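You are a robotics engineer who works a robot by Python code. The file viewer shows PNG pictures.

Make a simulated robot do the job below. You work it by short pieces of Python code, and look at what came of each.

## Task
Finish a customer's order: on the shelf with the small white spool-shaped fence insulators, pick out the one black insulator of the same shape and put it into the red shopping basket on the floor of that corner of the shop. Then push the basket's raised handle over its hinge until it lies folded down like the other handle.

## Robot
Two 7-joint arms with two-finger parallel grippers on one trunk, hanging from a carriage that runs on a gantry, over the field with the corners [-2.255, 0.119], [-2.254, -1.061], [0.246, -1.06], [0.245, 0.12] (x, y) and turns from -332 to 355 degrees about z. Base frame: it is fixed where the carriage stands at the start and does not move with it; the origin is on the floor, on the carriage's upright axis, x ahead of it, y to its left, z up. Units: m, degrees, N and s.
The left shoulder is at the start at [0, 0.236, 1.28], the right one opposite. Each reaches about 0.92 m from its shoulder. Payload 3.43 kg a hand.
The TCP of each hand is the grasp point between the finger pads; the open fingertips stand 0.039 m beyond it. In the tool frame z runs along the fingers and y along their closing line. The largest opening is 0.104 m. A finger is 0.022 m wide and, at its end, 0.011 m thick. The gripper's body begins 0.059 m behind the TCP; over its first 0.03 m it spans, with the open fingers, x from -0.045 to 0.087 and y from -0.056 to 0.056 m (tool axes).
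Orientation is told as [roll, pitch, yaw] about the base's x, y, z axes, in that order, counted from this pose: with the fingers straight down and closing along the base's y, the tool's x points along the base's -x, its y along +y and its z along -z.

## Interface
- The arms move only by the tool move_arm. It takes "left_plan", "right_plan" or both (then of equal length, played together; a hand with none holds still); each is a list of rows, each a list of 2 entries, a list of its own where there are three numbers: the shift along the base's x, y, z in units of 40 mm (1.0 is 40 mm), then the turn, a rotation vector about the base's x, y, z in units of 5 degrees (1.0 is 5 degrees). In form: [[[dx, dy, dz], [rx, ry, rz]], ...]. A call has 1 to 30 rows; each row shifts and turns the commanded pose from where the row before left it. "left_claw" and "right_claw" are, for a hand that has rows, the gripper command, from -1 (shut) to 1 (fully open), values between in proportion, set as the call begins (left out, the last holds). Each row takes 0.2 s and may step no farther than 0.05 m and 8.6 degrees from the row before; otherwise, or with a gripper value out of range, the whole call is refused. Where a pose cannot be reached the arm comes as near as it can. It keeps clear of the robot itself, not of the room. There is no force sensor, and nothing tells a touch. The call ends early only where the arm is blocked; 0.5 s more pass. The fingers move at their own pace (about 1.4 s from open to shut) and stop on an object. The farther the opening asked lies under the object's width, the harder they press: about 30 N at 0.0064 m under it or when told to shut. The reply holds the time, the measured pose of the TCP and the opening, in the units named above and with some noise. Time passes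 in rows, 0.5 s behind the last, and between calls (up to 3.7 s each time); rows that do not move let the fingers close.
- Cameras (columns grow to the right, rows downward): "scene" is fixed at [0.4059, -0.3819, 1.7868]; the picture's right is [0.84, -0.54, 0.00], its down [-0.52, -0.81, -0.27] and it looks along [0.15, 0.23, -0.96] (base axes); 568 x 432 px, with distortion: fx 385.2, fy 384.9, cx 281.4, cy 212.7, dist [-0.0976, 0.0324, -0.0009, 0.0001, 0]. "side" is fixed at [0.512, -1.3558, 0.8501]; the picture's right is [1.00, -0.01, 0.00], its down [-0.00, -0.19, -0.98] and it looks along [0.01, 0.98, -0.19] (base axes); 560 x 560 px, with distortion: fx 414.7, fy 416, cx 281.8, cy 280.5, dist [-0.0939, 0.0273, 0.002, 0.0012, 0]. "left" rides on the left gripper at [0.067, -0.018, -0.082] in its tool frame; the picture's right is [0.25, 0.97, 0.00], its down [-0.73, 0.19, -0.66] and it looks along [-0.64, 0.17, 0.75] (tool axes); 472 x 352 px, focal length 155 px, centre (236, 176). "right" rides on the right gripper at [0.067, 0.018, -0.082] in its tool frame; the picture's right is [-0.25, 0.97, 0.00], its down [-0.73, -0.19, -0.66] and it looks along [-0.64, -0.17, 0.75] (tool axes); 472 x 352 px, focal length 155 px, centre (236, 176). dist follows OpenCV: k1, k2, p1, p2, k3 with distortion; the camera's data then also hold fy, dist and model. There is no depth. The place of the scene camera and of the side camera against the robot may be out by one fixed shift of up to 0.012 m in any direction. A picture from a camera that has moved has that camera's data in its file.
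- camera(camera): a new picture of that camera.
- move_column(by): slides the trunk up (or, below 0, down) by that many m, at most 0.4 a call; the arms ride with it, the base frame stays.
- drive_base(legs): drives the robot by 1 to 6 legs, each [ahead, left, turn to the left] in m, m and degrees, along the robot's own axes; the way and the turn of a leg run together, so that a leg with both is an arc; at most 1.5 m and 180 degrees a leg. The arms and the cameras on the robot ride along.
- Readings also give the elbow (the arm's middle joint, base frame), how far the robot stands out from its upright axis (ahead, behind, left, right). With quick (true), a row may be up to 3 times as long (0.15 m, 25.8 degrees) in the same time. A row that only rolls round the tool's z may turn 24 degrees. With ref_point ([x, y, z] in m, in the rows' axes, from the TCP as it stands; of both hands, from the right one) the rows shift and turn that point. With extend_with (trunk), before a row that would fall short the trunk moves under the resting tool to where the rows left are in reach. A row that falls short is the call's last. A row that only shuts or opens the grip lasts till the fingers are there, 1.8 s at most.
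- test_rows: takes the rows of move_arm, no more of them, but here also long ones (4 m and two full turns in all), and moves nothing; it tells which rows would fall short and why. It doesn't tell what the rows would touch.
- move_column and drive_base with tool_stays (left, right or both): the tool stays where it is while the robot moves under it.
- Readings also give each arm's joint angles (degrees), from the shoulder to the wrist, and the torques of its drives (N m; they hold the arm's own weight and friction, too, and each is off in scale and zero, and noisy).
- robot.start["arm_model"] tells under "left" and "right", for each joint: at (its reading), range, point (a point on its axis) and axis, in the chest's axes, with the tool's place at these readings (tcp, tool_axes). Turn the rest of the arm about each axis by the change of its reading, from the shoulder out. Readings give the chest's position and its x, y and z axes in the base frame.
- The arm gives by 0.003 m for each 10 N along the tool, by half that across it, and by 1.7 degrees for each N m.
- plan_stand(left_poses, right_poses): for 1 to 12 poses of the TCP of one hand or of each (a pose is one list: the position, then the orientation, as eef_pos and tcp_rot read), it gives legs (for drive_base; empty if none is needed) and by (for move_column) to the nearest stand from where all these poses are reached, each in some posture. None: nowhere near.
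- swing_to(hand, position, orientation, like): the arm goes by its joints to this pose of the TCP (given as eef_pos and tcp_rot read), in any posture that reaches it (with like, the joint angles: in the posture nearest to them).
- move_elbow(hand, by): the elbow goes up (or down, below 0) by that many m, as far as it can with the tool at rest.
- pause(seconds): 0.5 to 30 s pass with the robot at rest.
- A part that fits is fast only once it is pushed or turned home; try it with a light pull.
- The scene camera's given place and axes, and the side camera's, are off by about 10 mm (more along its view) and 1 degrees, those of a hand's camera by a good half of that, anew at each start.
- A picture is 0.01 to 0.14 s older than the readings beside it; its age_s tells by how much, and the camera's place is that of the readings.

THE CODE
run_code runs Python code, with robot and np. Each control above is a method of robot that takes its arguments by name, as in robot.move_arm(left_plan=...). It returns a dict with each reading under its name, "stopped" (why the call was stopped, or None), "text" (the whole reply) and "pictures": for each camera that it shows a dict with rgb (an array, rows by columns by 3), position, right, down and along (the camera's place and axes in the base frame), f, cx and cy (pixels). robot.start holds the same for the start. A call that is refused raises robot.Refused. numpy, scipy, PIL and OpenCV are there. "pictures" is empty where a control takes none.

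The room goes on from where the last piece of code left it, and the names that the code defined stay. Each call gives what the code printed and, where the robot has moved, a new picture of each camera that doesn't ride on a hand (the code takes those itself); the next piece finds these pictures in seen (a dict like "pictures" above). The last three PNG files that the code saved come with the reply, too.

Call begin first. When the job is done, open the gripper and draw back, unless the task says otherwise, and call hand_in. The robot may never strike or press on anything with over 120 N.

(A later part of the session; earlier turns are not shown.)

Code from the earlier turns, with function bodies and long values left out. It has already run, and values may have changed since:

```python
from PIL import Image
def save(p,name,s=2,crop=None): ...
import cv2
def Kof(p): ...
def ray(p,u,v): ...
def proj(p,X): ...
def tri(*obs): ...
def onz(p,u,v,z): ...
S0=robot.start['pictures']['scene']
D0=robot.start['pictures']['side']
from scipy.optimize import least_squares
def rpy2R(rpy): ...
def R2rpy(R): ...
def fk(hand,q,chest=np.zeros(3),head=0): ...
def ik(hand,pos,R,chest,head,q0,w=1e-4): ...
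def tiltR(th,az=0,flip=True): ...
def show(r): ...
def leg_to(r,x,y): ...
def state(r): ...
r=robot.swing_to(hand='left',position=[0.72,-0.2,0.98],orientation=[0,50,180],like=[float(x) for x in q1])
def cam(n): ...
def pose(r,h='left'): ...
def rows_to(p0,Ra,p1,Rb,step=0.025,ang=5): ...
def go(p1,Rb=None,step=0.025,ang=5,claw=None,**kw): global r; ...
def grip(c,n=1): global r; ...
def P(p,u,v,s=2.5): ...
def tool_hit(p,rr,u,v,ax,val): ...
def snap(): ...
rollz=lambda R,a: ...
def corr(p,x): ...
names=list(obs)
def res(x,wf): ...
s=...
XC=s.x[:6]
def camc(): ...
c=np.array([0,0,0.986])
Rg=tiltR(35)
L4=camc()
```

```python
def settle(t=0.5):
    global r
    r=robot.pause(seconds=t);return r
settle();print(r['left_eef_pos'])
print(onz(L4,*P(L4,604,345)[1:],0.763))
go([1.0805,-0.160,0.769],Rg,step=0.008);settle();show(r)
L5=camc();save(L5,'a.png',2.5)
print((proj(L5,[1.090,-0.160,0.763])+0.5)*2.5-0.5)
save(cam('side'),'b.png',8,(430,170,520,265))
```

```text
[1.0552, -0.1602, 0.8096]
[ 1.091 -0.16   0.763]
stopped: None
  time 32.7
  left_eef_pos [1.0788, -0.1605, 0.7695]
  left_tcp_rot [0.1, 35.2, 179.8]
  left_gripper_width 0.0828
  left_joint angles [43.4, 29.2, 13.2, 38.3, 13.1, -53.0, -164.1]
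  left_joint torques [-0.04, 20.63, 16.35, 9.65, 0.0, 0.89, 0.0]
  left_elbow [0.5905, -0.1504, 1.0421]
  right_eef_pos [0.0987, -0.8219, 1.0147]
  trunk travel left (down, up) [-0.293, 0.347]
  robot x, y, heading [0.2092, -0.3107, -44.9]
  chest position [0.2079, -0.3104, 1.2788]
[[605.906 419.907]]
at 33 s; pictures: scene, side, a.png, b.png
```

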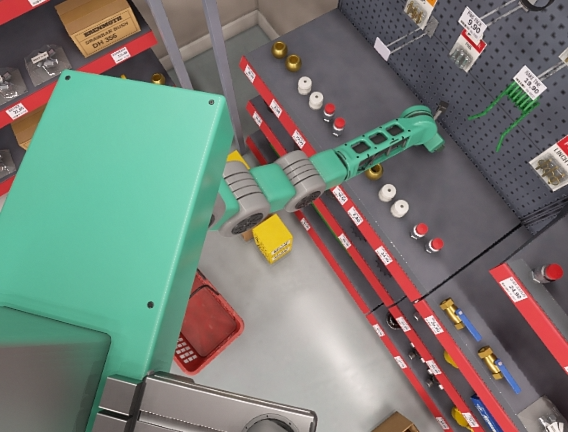

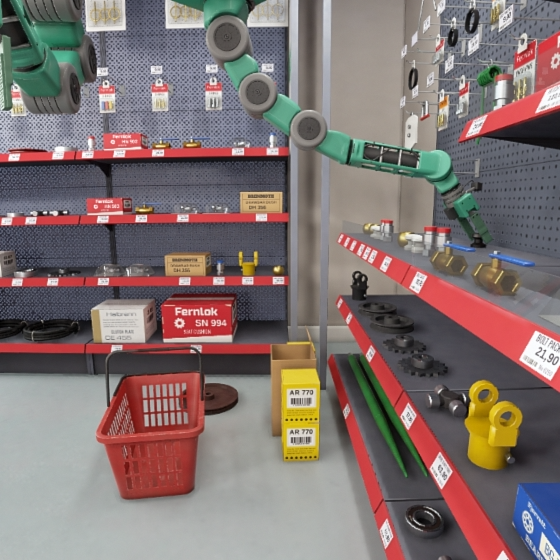

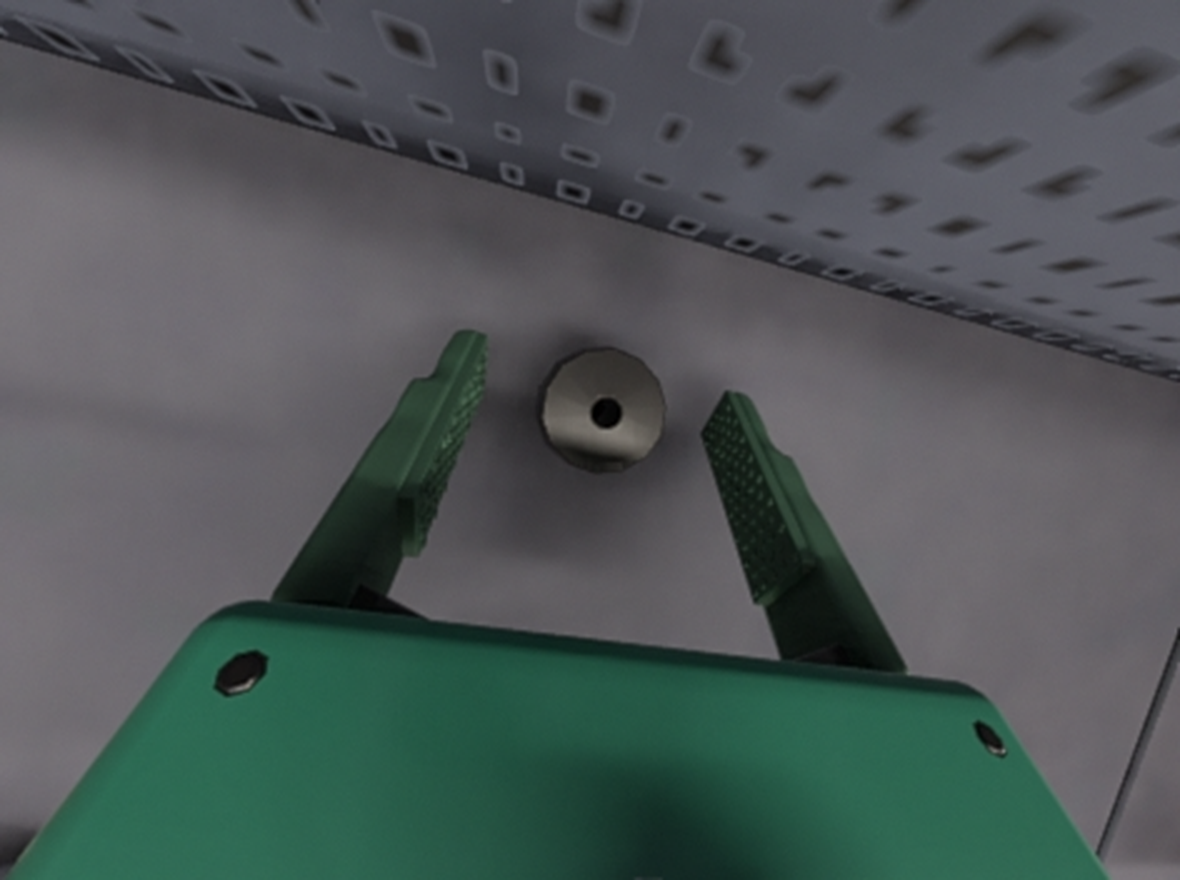

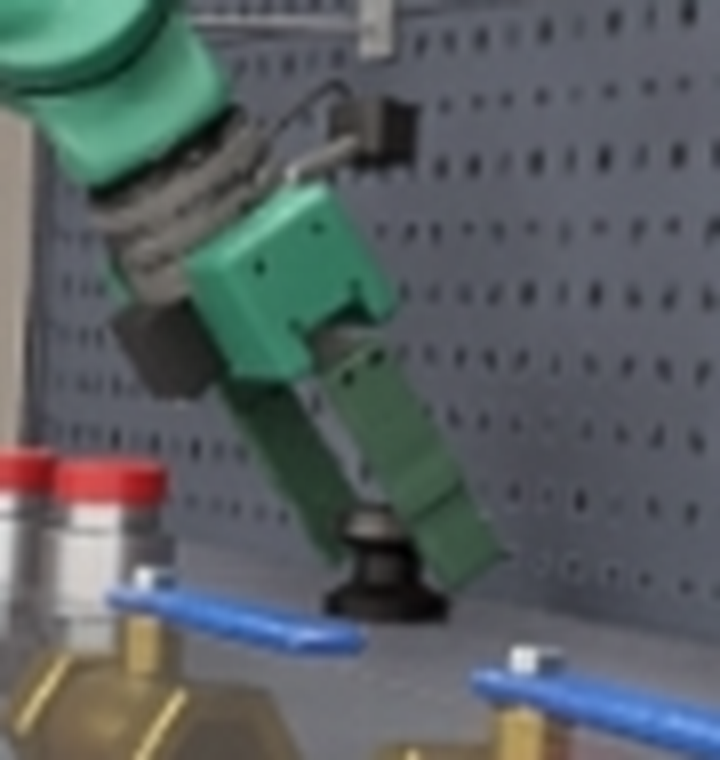

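```python
print(onz(L5,*P(L5,606,413)[1:],0.763))
go([1.0825,-0.1605,0.7675],Rg,step=0.005);settle();print(r['left_eef_pos'])
grip(-1);settle();print(r['left_gripper_width'],r['left_eef_pos'])
L6=camc();save(L6,'a.png',2.5);rG=r
go(np.array(r['left_eef_pos'])+[-0.01,0,0.03],step=0.008);settle();show(r)
L7=camc();save(L7,'b.png',2.5)
save(cam('side'),'c.png',8,(430,160,520,265))
```

```text
[ 1.092 -0.16   0.763]
[1.0822, -0.1602, 0.7674]
0.0432 [1.0823, -0.1606, 0.7673]
stopped: None
  time 37.7
  left_eef_pos [1.0719, -0.1616, 0.7975]
  left_tcp_rot [0.0, 34.8, 179.8]
  left_gripper_width 0.0432
  left_joint angles [43.2, 24.1, 18.3, 43.8, 15.0, -60.0, -161.9]
  left_joint torques [-0.31, 20.07, 16.51, 10.1, -0.04, 0.98, -0.05]
  left_elbow [0.5776, -0.1486, 1.0388]
  right_eef_pos [0.0986, -0.822, 1.0147]
  trunk travel left (down, up) [-0.293, 0.347]
  robot x, y, heading [0.2092, -0.3107, -44.9]
  chest position [0.2078, -0.3104, 1.2788]
at 38 s; pictures: scene, side, a.png, b.png, c.png
```

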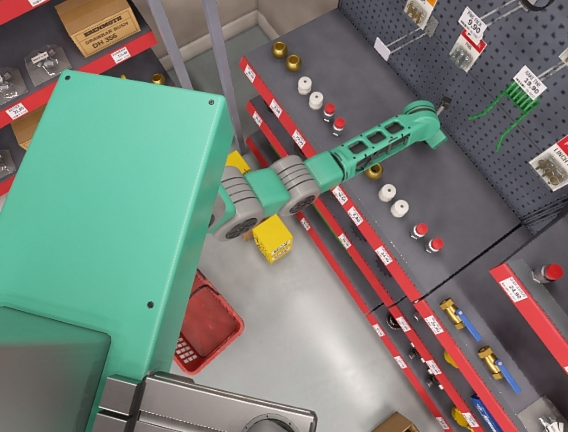

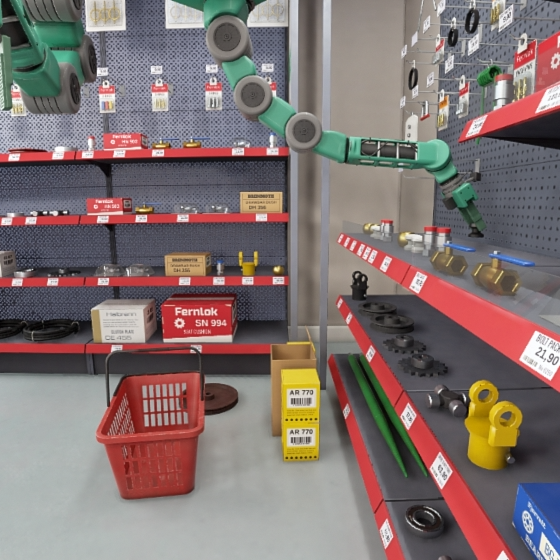

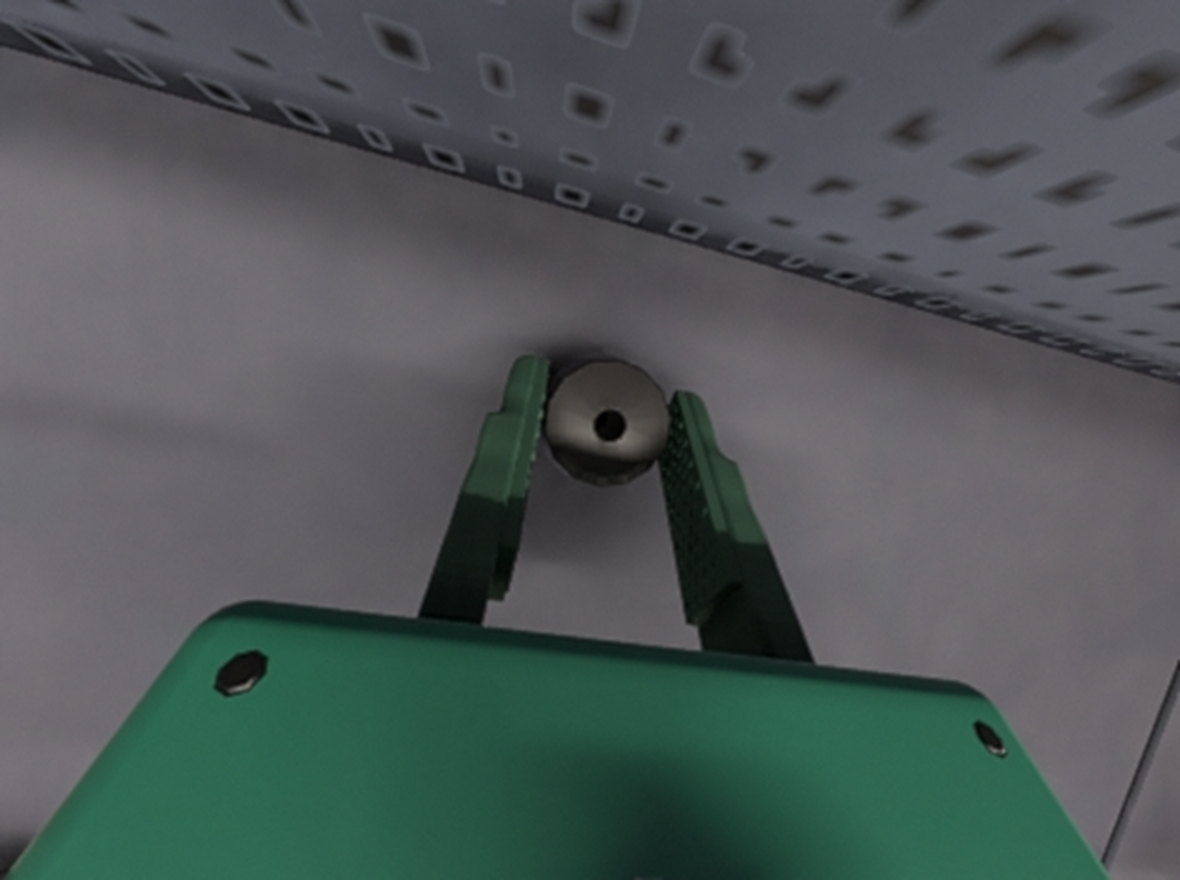

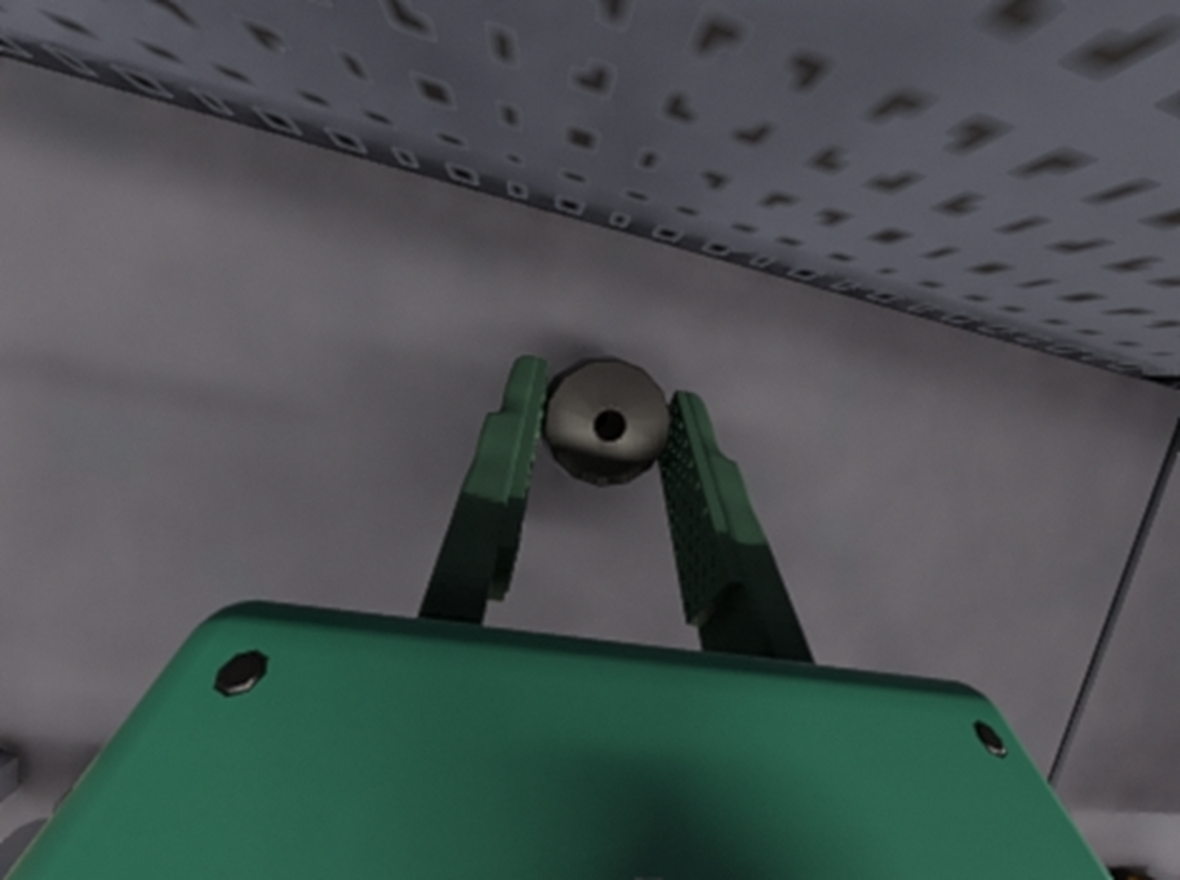

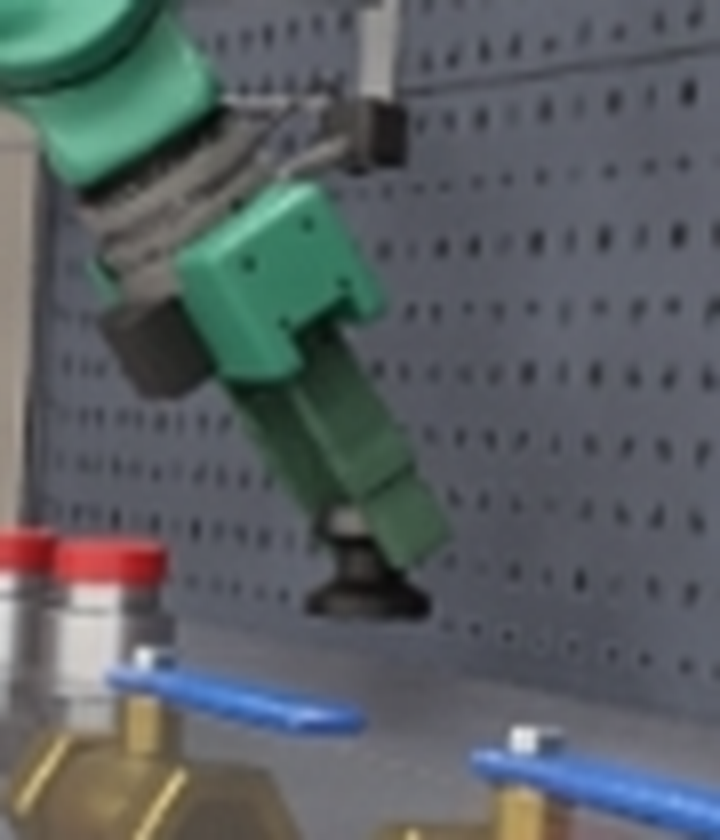

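```python
go([1.0,-0.16,0.85],Rg,step=0.015)
go([0.80,-0.16,0.90],Rg,step=0.02);settle()
print(r['left_eef_pos'],r['left_gripper_width'])
r=robot.drive_base(legs=[leg_to(r,-0.10,-0.24)]);settle();show(r)
c,h=state(r);q=np.array(r['left_joint angles'])
for p,th in (([0.4,-0.1,0.7],35),([0.3,-0.1,0.6],30),([0.2,-0.05,0.58],30),([0.25,-0.25,0.58],30)):
    q,e=ik('left',np.array(p),tiltR(th),c,h,q);print(p,q,e)
```

```text
[0.7981, -0.1591, 0.8984] 0.0432
stopped: None
  time 45.5
  left_eef_pos [0.4882, -0.09, 0.8991]
  left_tcp_rot [-0.2, 35.3, -180.0]
  left_gripper_width 0.0432
  left_joint angles [41.9, -41.3, 41.0, 108.0, 23.1, -86.1, -152.0]
  left_joint torques [-0.03, 4.43, 11.99, 9.87, 0.01, 0.91, -0.03]
  left_elbow [-0.0019, -0.0723, 0.9958]
  right_eef_pos [-0.2092, -0.7539, 1.0139]
  trunk travel left (down, up) [-0.292, 0.348]
  robot x, y, heading [-0.1007, -0.2424, -44.9]
  chest position [-0.1002, -0.242, 1.2789]
[0.4, -0.1, 0.7] [  37.976  -46.644   24.537   97.967    6.578  -47.963 -157.342] 5.070682235843546e-05
[0.3, -0.1, 0.6] [  33.524  -48.132   16.581   90.209   -2.645  -34.359 -151.421] 4.151510831823783e-05
[0.2, -0.05, 0.58] [  49.677  -64.      26.703   82.667   -5.288  -18.001 -170.   ] 0.09473696310521218
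[0.25, -0.25, 0.58] [-21.55  -42.114  28.053  72.829 -19.495 -60.413 -76.514] 0.00020321176101375642
at 45 s; pictures: scene, side
```

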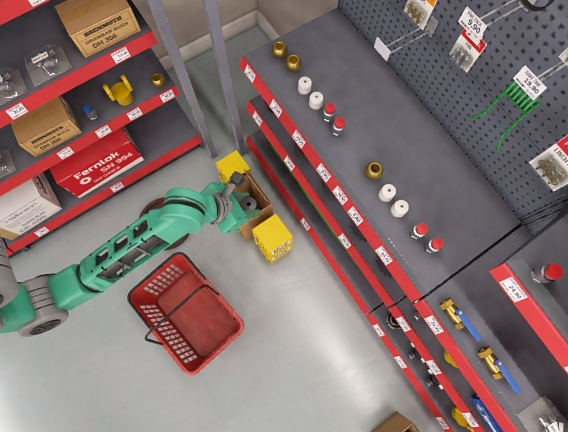

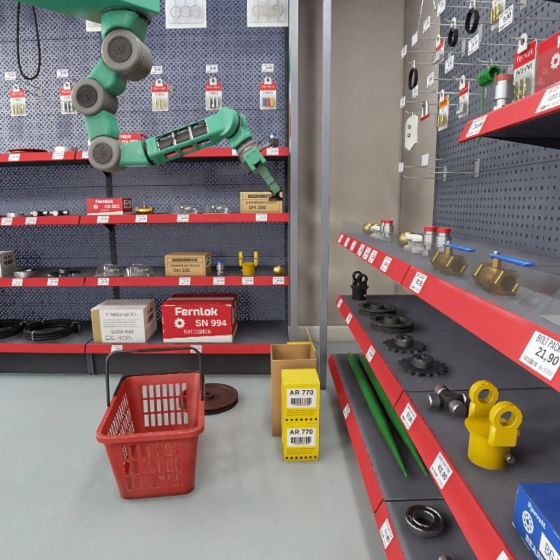

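```python
go([0.36,-0.11,0.70],tiltR(32));
go([0.24,-0.13,0.57],tiltR(22,-5));settle();show(r)
B1=camc();save(B1,'a.png',2.5)
go([0.17,-0.22,0.55],tiltR(15,-30));settle();show(r)
B2=camc();save(B2,'b.png',2.5)
```

```text
stopped: None
  time 50.6
  left_eef_pos [0.2358, -0.1281, 0.5705]
  left_tcp_rot [0.2, 21.9, 175.0]
  left_gripper_width 0.0432
  left_joint angles [18.4, -49.1, 14.6, 89.2, -3.0, -40.4, -138.4]
  left_joint torques [-0.09, -3.82, 5.14, 7.21, -0.13, 0.59, -0.06]
  left_elbow [-0.1012, 0.0042, 1.0183]
  right_eef_pos [-0.2092, -0.754, 1.0139]
  trunk travel left (down, up) [-0.292, 0.348]
  robot x, y, heading [-0.1007, -0.2424, -44.9]
  chest position [-0.1002, -0.242, 1.2789]
stopped: None
  time 53.4
  left_eef_pos [0.1723, -0.2215, 0.5486]
  left_tcp_rot [0.0, 14.9, 149.9]
  left_gripper_width 0.0432
  left_joint angles [-18.3, -43.7, 15.5, 83.4, 1.3, -50.3, -125.9]
  left_joint torques [0.05, -2.82, 5.82, 7.14, -0.12, 0.49, 0.01]
  left_elbow [-0.0051, 0.0633, 1.0011]
  right_eef_pos [-0.2092, -0.7539, 1.0139]
  trunk travel left (down, up) [-0.292, 0.348]
  robot x, y, heading [-0.1007, -0.2424, -44.9]
  chest position [-0.1002, -0.242, 1.2789]
at 53 s; pictures: scene, side, a.png, b.png
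```

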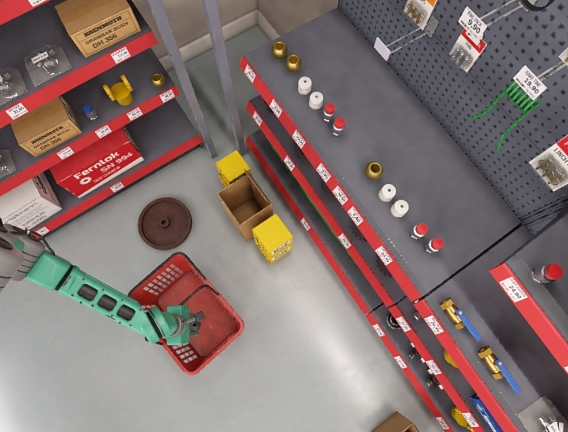

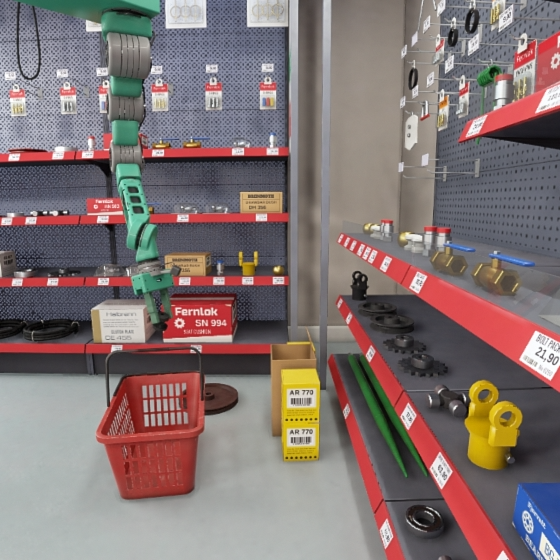

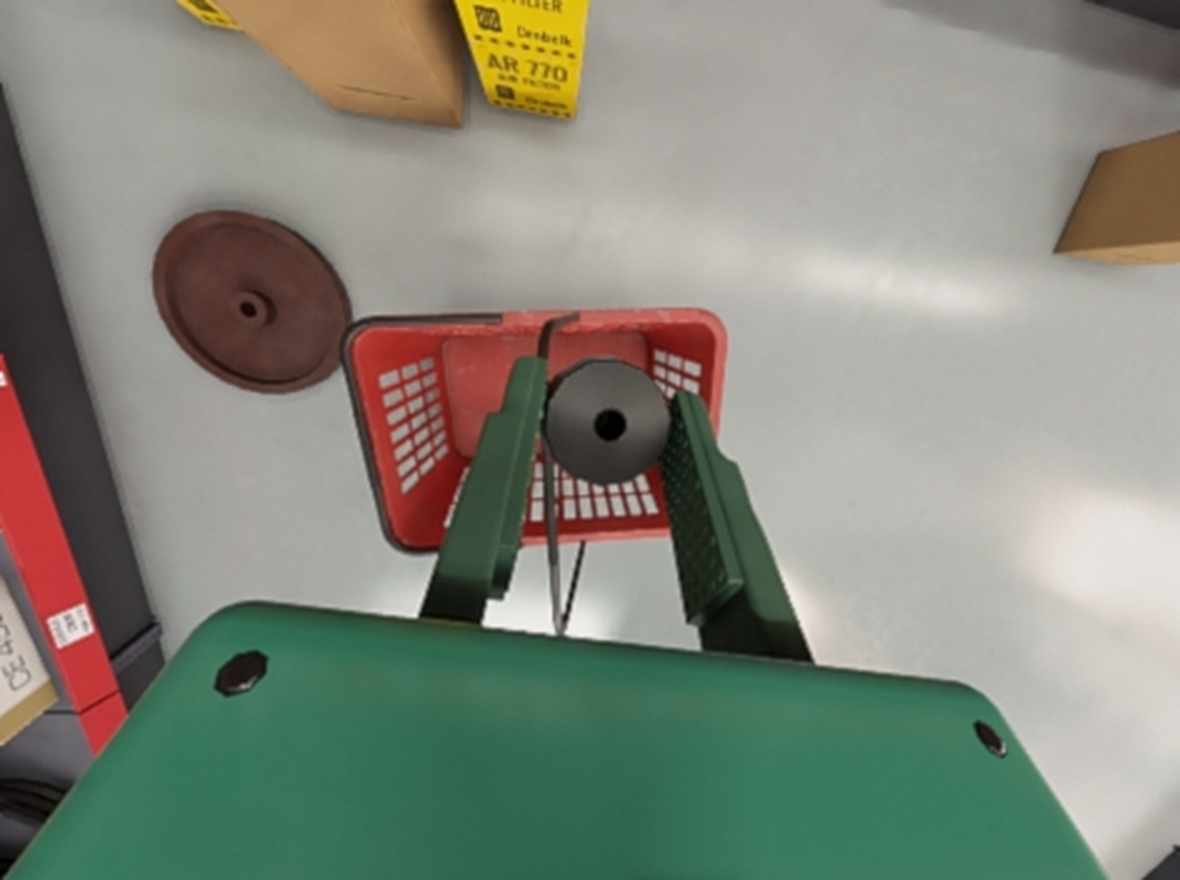

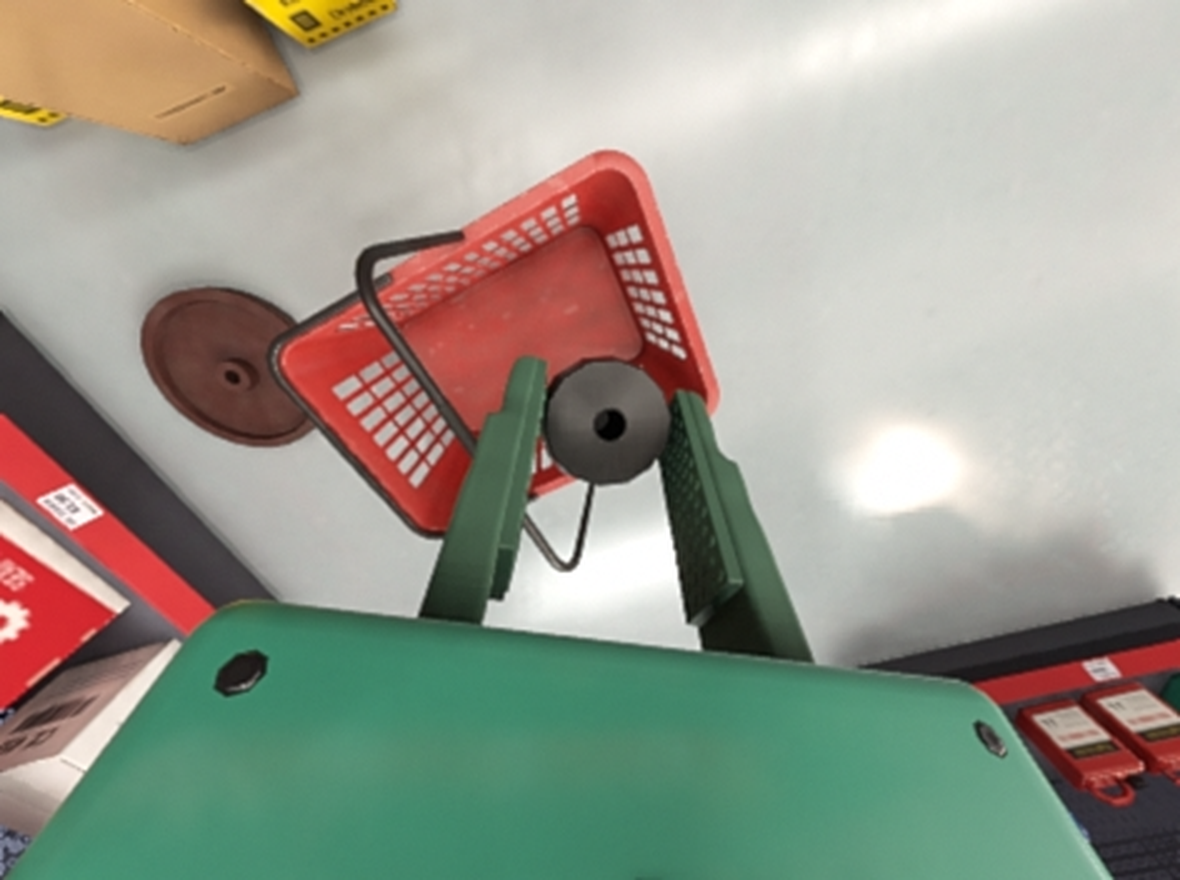

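```python
def C(p,u,v,s,ox,oy): return (p,(u+0.5)/s-0.5+ox,(v+0.5)/s-0.5+oy)
fl={'hub':tri(P(B1,247,309),P(B2,233,376)),'cb':tri(P(B1,462,127),P(B2,299,94)),'yb':tri(P(B1,575,119),P(B2,397,9)),'hR':tri(P(B1,579,316),P(B2,463,236)),'hRf':tri(P(B1,501,319),P(B2,391,277))}
print(fl)
cb=(onz(*P(B1,462,127),0)+onz(*P(B2,299,94),0))/2;yb=(onz(*P(B1,575,119),0)+onz(*P(B2,397,9),0))/2
print(onz(*P(B1,462,127),0),onz(*P(B2,299,94),0),onz(*P(B1,575,119),0),onz(*P(B2,397,9),0))
W={n:s.x[6+3*i:9+3*i] for i,n in enumerate(names)}
sp=[(W['black']+[0.001,0,0],C(S0,405,670,5,350,0)),(W['w1'],C(S0,196,951,5,350,0)),(W['w2'],C(S0,259,1031,5,350,0)),(W['cap2'],P(S0,1090,610)),(W['wA'],P(S0,790,241)),(W['wB'],P(S0,762,203)),(W['joint'],P(S0,1305,562)),(cb,P(S0,616,601)),(yb,P(S0,679,658))]
dp=[(W['black']+[0.001,0,0],C(D0,745,1067,5,330,20)),(W['cap2'],C(D0,570,1041,5,330,20)),(cb,P(D0,545,872,2)),(yb,P(D0,568,921,2))]
hb=[('hR',[P(B1,579,316),P(B2,463,236)],C(S0,652,355,6,110,235),C(D0,735,422,6,80,330)),('hL',[P(B1,583,541)],C(S0,318,657,6,110,235),C(D0,170,460,6,80,330)),('hRf',[P(B1,501,319),P(B2,391,277)],C(S0,575,266,6,110,235),None),('hLf',[],C(S0,240,557,6,110,235),C(D0,208,396,6,80,330)),('hub',[P(B1,247,309),P(B2,233,376)],P(S0,409,556),C(D0,770,382,6,80,330))]
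def res2(x):
    Sx=corr(S0,x[:6]);Dx=corr(D0,x[6:12]);o=[]
    for X,(p,u,v) in sp:o+=list(proj(Sx,X)[0]-[u,v])
    for X,(p,u,v) in dp:o+=list(proj(Dx,X)[0]-[u,v])
    for i,(n,hs,so,do) in enumerate(hb):
        X=x[12+3*i:15+3*i]
        for p,u,v in hs:o+=list(proj(p,X)[0]-[u,v])
        o+=list(proj(Sx,X)[0]-so[1:])
        if do:o+=list(proj(Dx,X)[0]-do[1:])
    return np.r_[o,x[:3]/0.012*.6,x[3:6]/0.017*.6,x[6:9]/0.012*.6,x[9:12]/0.017*.6]
s2=least_squares(res2,np.r_[np.zeros(12),[0.26,-0.15,0.24,0,-0.2,0.24,0.25,-0.08,0.24,0,-0.1,0.24,0.27,0.3,0.03]],x_scale=0.01)
print(s2.x[:12],s2.fun.round(1))
XS,XD=s2.x[:6],s2.x[6:12];Sc=corr(S0,XS);Dc=corr(D0,XD)
H={h[0]:s2.x[12+3*i:15+3*i] for i,h in enumerate(hb)};print(H)
```

```text
{'hub': (array([0.192, 0.34 , 0.018]), [0.0008, 0.0008]), 'cb': (array([ 0.48 ,  0.046, -0.007]), [0.001, 0.001]), 'yb': (array([ 0.517, -0.109, -0.003]), [0.001, 0.001]), 'hR': (array([ 0.26 , -0.137,  0.233]), [0.0015, 0.0015]), 'hRf': (array([ 0.246, -0.055,  0.229]), [0.0003, 0.0003])}
[0.479 0.044 0.   ] [0.476 0.043 0.   ] [ 0.517 -0.11   0.   ] [ 0.514 -0.11   0.   ]
[ 0.017 -0.018 -0.002  0.003 -0.012  0.001 -0.002  0.01   0.004  0.01  -0.01  -0.001] [ 0.4  0.  -0.7  0.1 -0.6  0.1  0.9 -0.2  0.4  0.8  0.1  0.8  0.6 -1.3  0.1  0.2 -1.1 -0.   0.1 -0.3  0.2  0.  -0.1 -0.2 -1.1 -0.1 -0.3  0.6 -0.  -0.6 -0.4
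  0.3  0.2  0.1  0.3  0.7 -0.3 -0.4  0.5  0.4  0.  -0.   0.1 -0.2 -0.4 -0.1  0.  -0.  -0.  -0.   0.5  0.4 -0.3  0.6  0.6 -0.5  0.2  0.1  0.9 -0.9 -0.1  0.1
 -0.4  0.  -0.1  0.5  0.2  0.3 -0.4 -0. ]
{'hR': array([ 0.26 , -0.137,  0.233]), 'hL': array([-0.026, -0.185,  0.231]), 'hRf': array([ 0.246, -0.055,  0.228]), 'hLf': array([-0.04 , -0.103,  0.228]), 'hub': array([0.192, 0.329, 0.033])}
at 53 s; pictures: none, as the robot has not moved
```

```python
ex=H['hR']-H['hL'];ex[2]=0;Wd=np.linalg.norm(ex);ex/=Wd;ey=np.array([-ex[1],ex[0],0]);ez=np.array([0,0,1.])
BC=(H['hR']+H['hL']+H['hRf']+H['hLf'])/4;BC[2]=0
print(Wd,np.degrees(np.arctan2(ex[1],ex[0])),BC)
def B(x,y,z): return BC+x*ex+y*ey+z*ez
def toB(X): d=np.array(X)-BC;return np.array([d@ex,d@ey,d[2]])
print({k:toB(v) for k,v in H.items()})
# handle bar: points on the bar in several views
bar=[P(B2,400,345),P(B2,440,405),P(B2,545,545),P(B1,549,470),P(B1,553,560),C(Sc,440,403,6,110,235),C(Sc,300,525,6,110,235),C(Dc,450,116,6,80,330),C(Dc,300,127,6,80,330),C(Dc,600,106,6,80,330)]
def rb(x):
    o=[]
    for p,u,v in bar:
        oo,d=ray(p,u,v);n=np.cross(d,ex);n/=np.linalg.norm(n);o.append((B(0,x[0],x[1])-oo)@n)
    return o
sb=least_squares(rb,[0,0.4]);print(sb.x,sb.fun)
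def rrect(a,b,rad,z):
    o=[]
    for cx,cy,a0 in ((a-rad,b-rad,0),(-a+rad,b-rad,90),(-a+rad,-b+rad,180),(a-rad,-b+rad,270)):
        for t in np.radians(np.linspace(a0,a0+90,6)):o.append(B(cx+rad*np.cos(t),cy+rad*np.sin(t),z))
    return np.array(o+o[:1])
def overlay(p,curves,name,s=2.5,crop=None):
    im=Image.fromarray(p['rgb'].astype('uint8'));ox=oy=0
    if crop:im=im.crop(crop);ox,oy=crop[:2]
    a=np.array(im.resize((int(im.width*s),int(im.height*s)),Image.LANCZOS))
    for c in curves:
        c=np.array(c);c=np.concatenate([np.linspace(c[i],c[i+1],5) for i in range(len(c)-1)])
        uv=(proj(p,c)-[ox,oy]+0.5)*s-0.5
        cv2.polylines(a,[uv.round().astype('int32')],False,(0,255,255),1)
    Image.fromarray(a).save(name)
cur=[rrect(0.15,0.215,0.035,0.228),rrect(0.105,0.16,0.03,0.005),[B(-Wd/2,-0.0415,0.232),B(-Wd/2,*sb.x),B(Wd/2,*sb.x),B(Wd/2,-0.0415,0.232)]]
overlay(Sc,cur,'a.png',6,(110,235,270,390));overlay(Dc,cur,'b.png',6,(80,330,250,510));overlay(B2,cur,'c.png',4,(90,40,320,250))
```

```text
0.2899053477537169 9.627445954742688 [ 0.11 -0.12  0.  ]
{'hR': array([ 0.145, -0.042,  0.233]), 'hL': array([-0.145, -0.042,  0.231]), 'hRf': array([0.145, 0.041, 0.228]), 'hLf': array([-0.145,  0.042,  0.228]), 'hub': array([0.156, 0.429, 0.033])}
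[-0.006  0.398] [-0.     0.001 -0.002 -0.     0.001 -0.     0.001  0.    -0.002  0.002]
at 53 s; pictures: a.png, b.png, c.png
```

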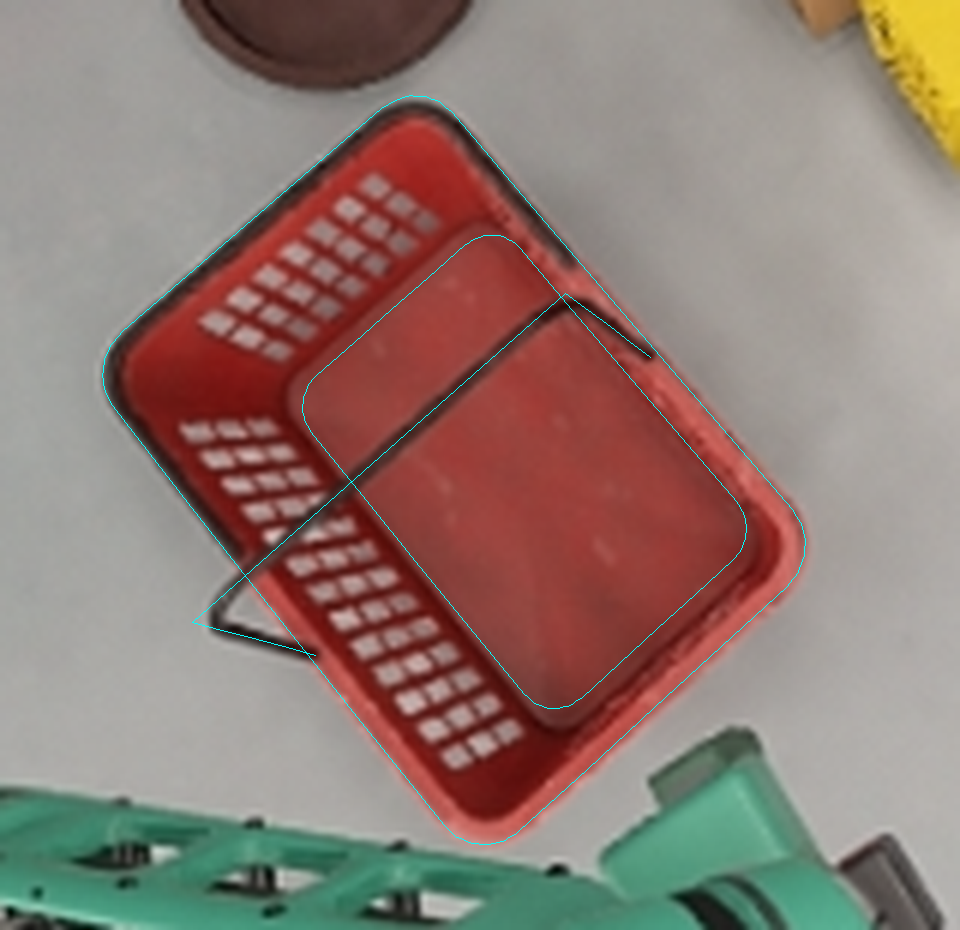

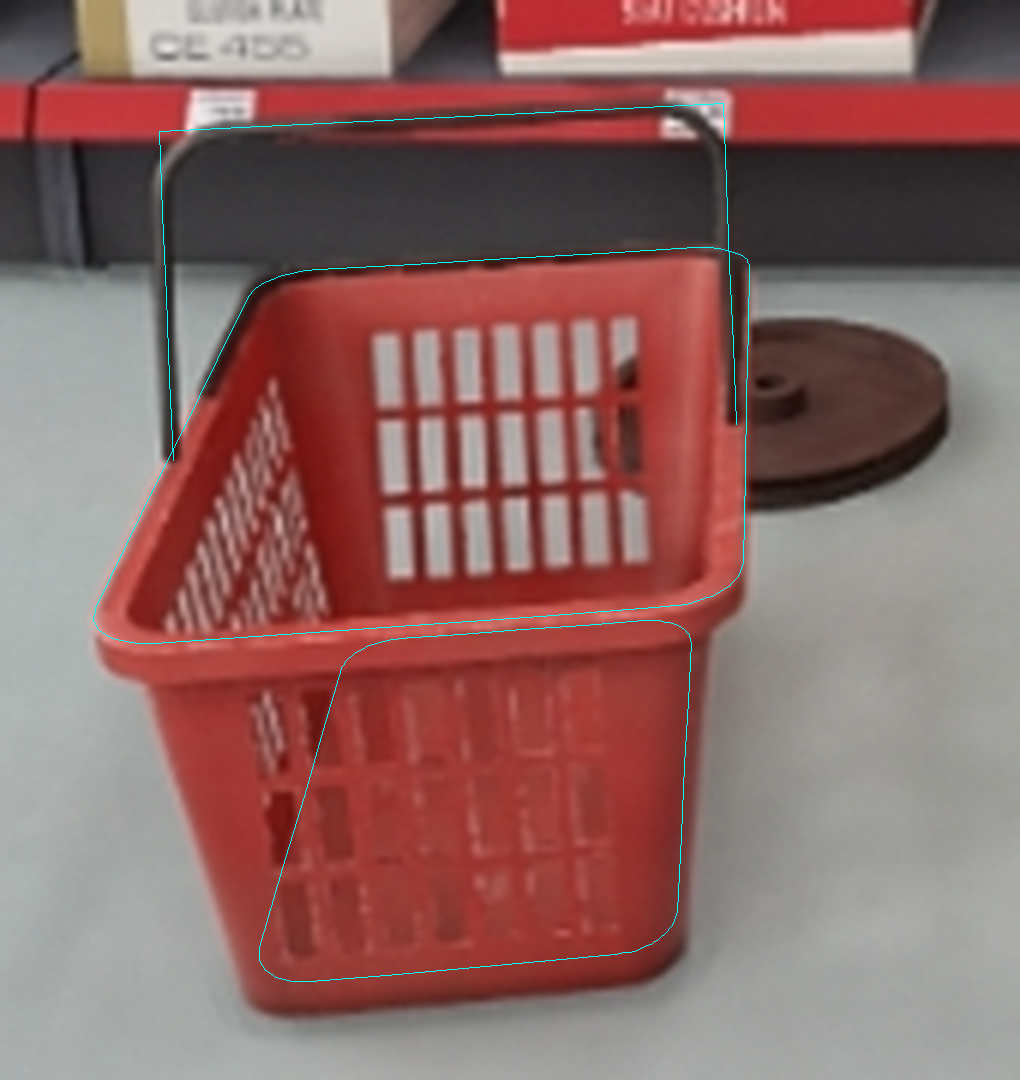

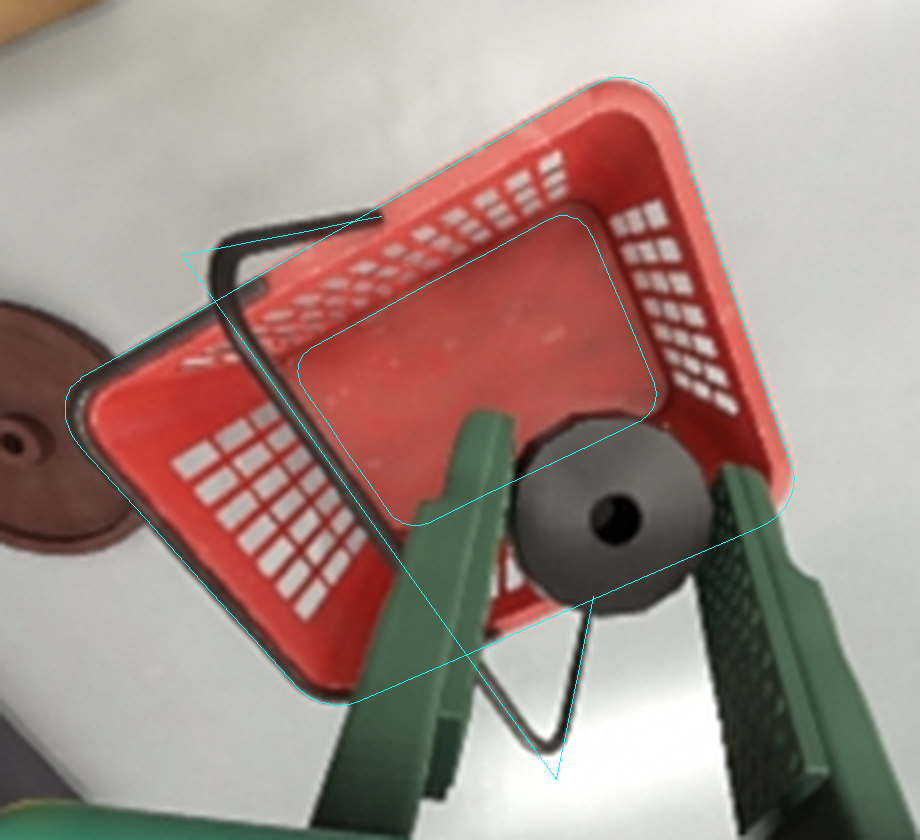

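```python
r=robot.move_column(by=0.15);settle()
c,h=state(r);print(c,h)
qt=np.array([39,0,-10,24,0,-8,-160.])
pt,Rt,pts=fk('left',qt,c,h);print(pt,R2rpy(Rt),Rt,pts[1]-pt)
q0=np.array(r['left_joint angles'])
print([fk('left',q0+(qt-q0)*t,c,h)[0].round(3).tolist() for t in np.linspace(0,1,5)])
try:
    r=robot.swing_to(hand='left',position=pt.tolist(),orientation=R2rpy(Rt).tolist(),like=qt.tolist());settle();show(r)
except robot.Refused as e: print('refused',e)
```

```text
[-0.102 -0.243  1.427] -44.82983908467201
[ 0.154 -0.084  0.512] [   1.736    6.871 -169.693] [[ 0.977  0.175  0.123]
 [ 0.178 -0.984 -0.008]
 [ 0.12   0.03  -0.992]] [-0.09   0.008  0.915]
[[0.172, -0.223, 0.7], [0.186, -0.185, 0.626], [0.187, -0.147, 0.57], [0.176, -0.112, 0.532], [0.154, -0.084, 0.512]]
stopped: None
  time 59.5
  left_eef_pos [0.153, -0.0844, 0.5134]
  left_tcp_rot [1.8, 7.2, -169.9]
  left_gripper_width 0.0432
  left_joint angles [38.7, 3.0, -10.1, 18.3, -3.0, -4.4, -158.7]
  left_joint torques [-0.16, 0.88, 1.92, 0.72, 0.07, 0.43, 0.01]
  left_elbow [0.0902, -0.0781, 1.1012]
  right_eef_pos [-0.2093, -0.7551, 1.1637]
  trunk travel left (down, up) [-0.442, 0.198]
  robot x, y, heading [-0.1007, -0.2424, -44.9]
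  chest position [-0.1003, -0.2415, 1.4301]
at 59 s; pictures: scene, side
```

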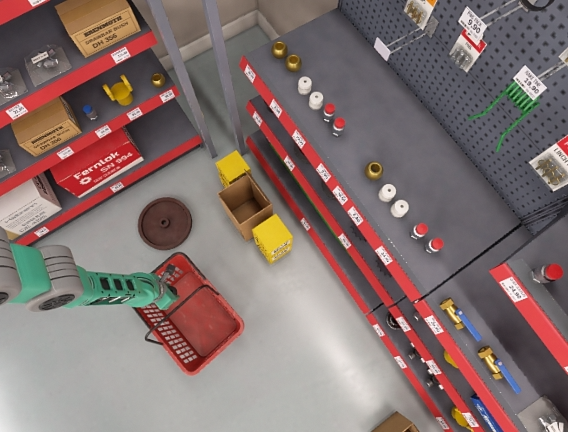

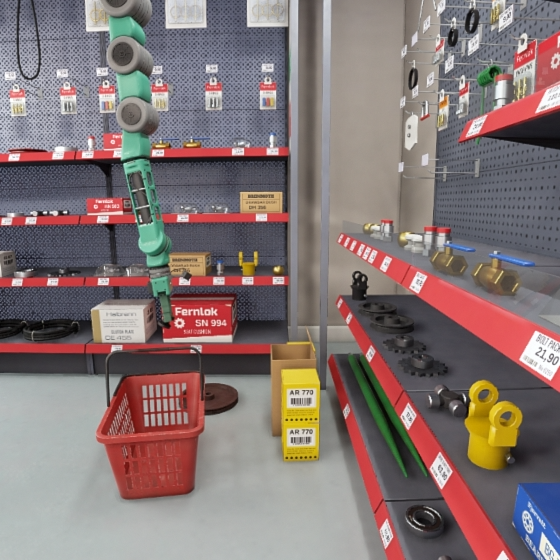

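```python
tgt=B(-0.005,0.098,0);print(tgt)
d=tgt[:2]-np.array(r['left_eef_pos'][:2]);x,y,_=r['robot x, y, heading']
r=robot.drive_base(legs=[leg_to(r,x+d[0],y+d[1])]);settle();show(r);print(toB(r['left_eef_pos']))
B3=camc();overlay(B3,cur,'a.png')
```

```text
[ 0.089 -0.024  0.   ]
stopped: None
  time 61.7
  left_eef_pos [0.0929, -0.0268, 0.5123]
  left_tcp_rot [1.8, 7.1, -170.1]
  left_gripper_width 0.0432
  left_joint angles [38.5, 3.1, -10.2, 18.3, -3.0, -4.4, -158.5]
  left_joint torques [-0.04, 1.41, 1.82, 0.67, 0.0, 0.5, -0.04]
  left_elbow [0.03, -0.021, 1.1004]
  right_eef_pos [-0.2719, -0.6958, 1.1654]
  trunk travel left (down, up) [-0.442, 0.198]
  robot x, y, heading [-0.1646, -0.1842, -45.0]
  chest position [-0.1636, -0.1855, 1.4283]
[-0.001  0.095  0.512]
at 62 s; pictures: scene, side, a.png
```

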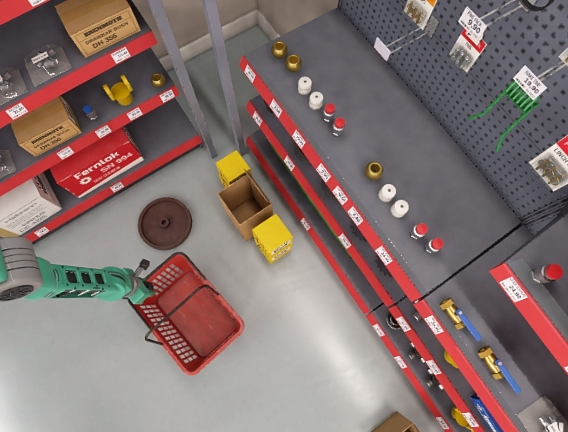

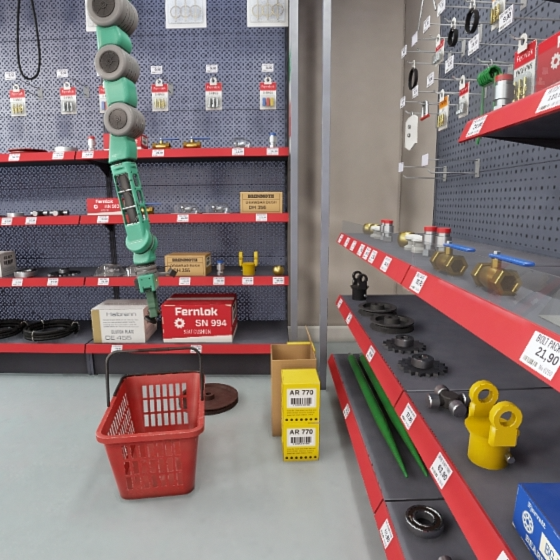

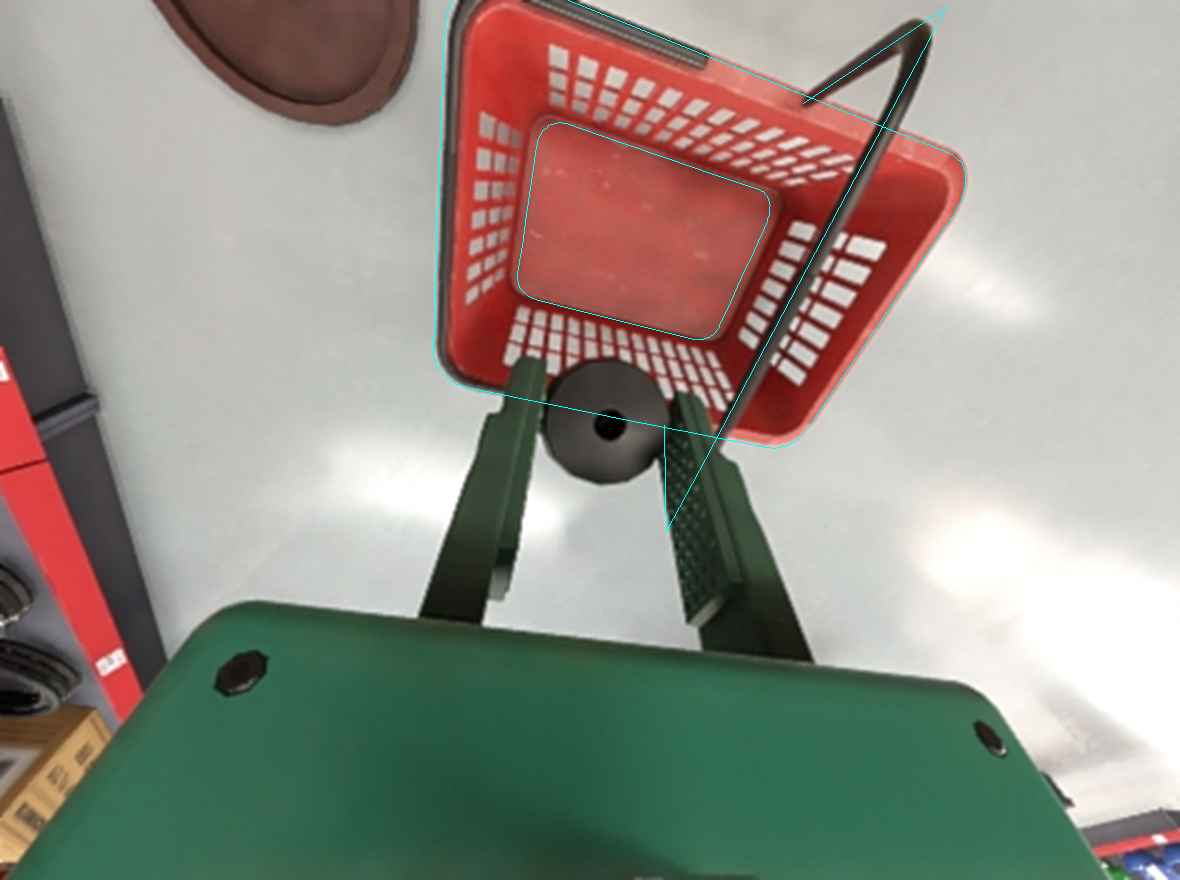

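```python
r=robot.move_column(by=-0.13);settle();print(r['stopped'],toB(r['left_eef_pos']))
B4=camc();overlay(B4,cur,'a.png')
r=robot.move_column(by=-0.13);settle();show(r);print(toB(r['left_eef_pos']))
overlay(corr(cam('scene'),XS),cur,'b.png',5,(80,220,270,390));overlay(corr(cam('side'),XD),cur,'c.png',4,(60,270,250,510))
```

```text
None [-0.002  0.094  0.382]
stopped: None
  time 66.8
  left_eef_pos [0.0921, -0.0271, 0.2518]
  left_tcp_rot [1.8, 7.1, -170.0]
  left_gripper_width 0.0432
  left_joint angles [38.6, 4.0, -12.8, 20.3, -2.8, -4.7, -158.6]
  left_joint torques [0.21, 0.78, 1.58, 0.94, -0.02, 0.48, -0.04]
  left_elbow [0.0281, -0.0201, 0.84]
  right_eef_pos [-0.272, -0.6965, 0.904]
  trunk travel left (down, up) [-0.182, 0.458]
  robot x, y, heading [-0.1646, -0.1842, -45.0]
  chest position [-0.1647, -0.1848, 1.1679]
[-0.002  0.095  0.252]
at 67 s; pictures: scene, side, a.png, b.png, c.png
```

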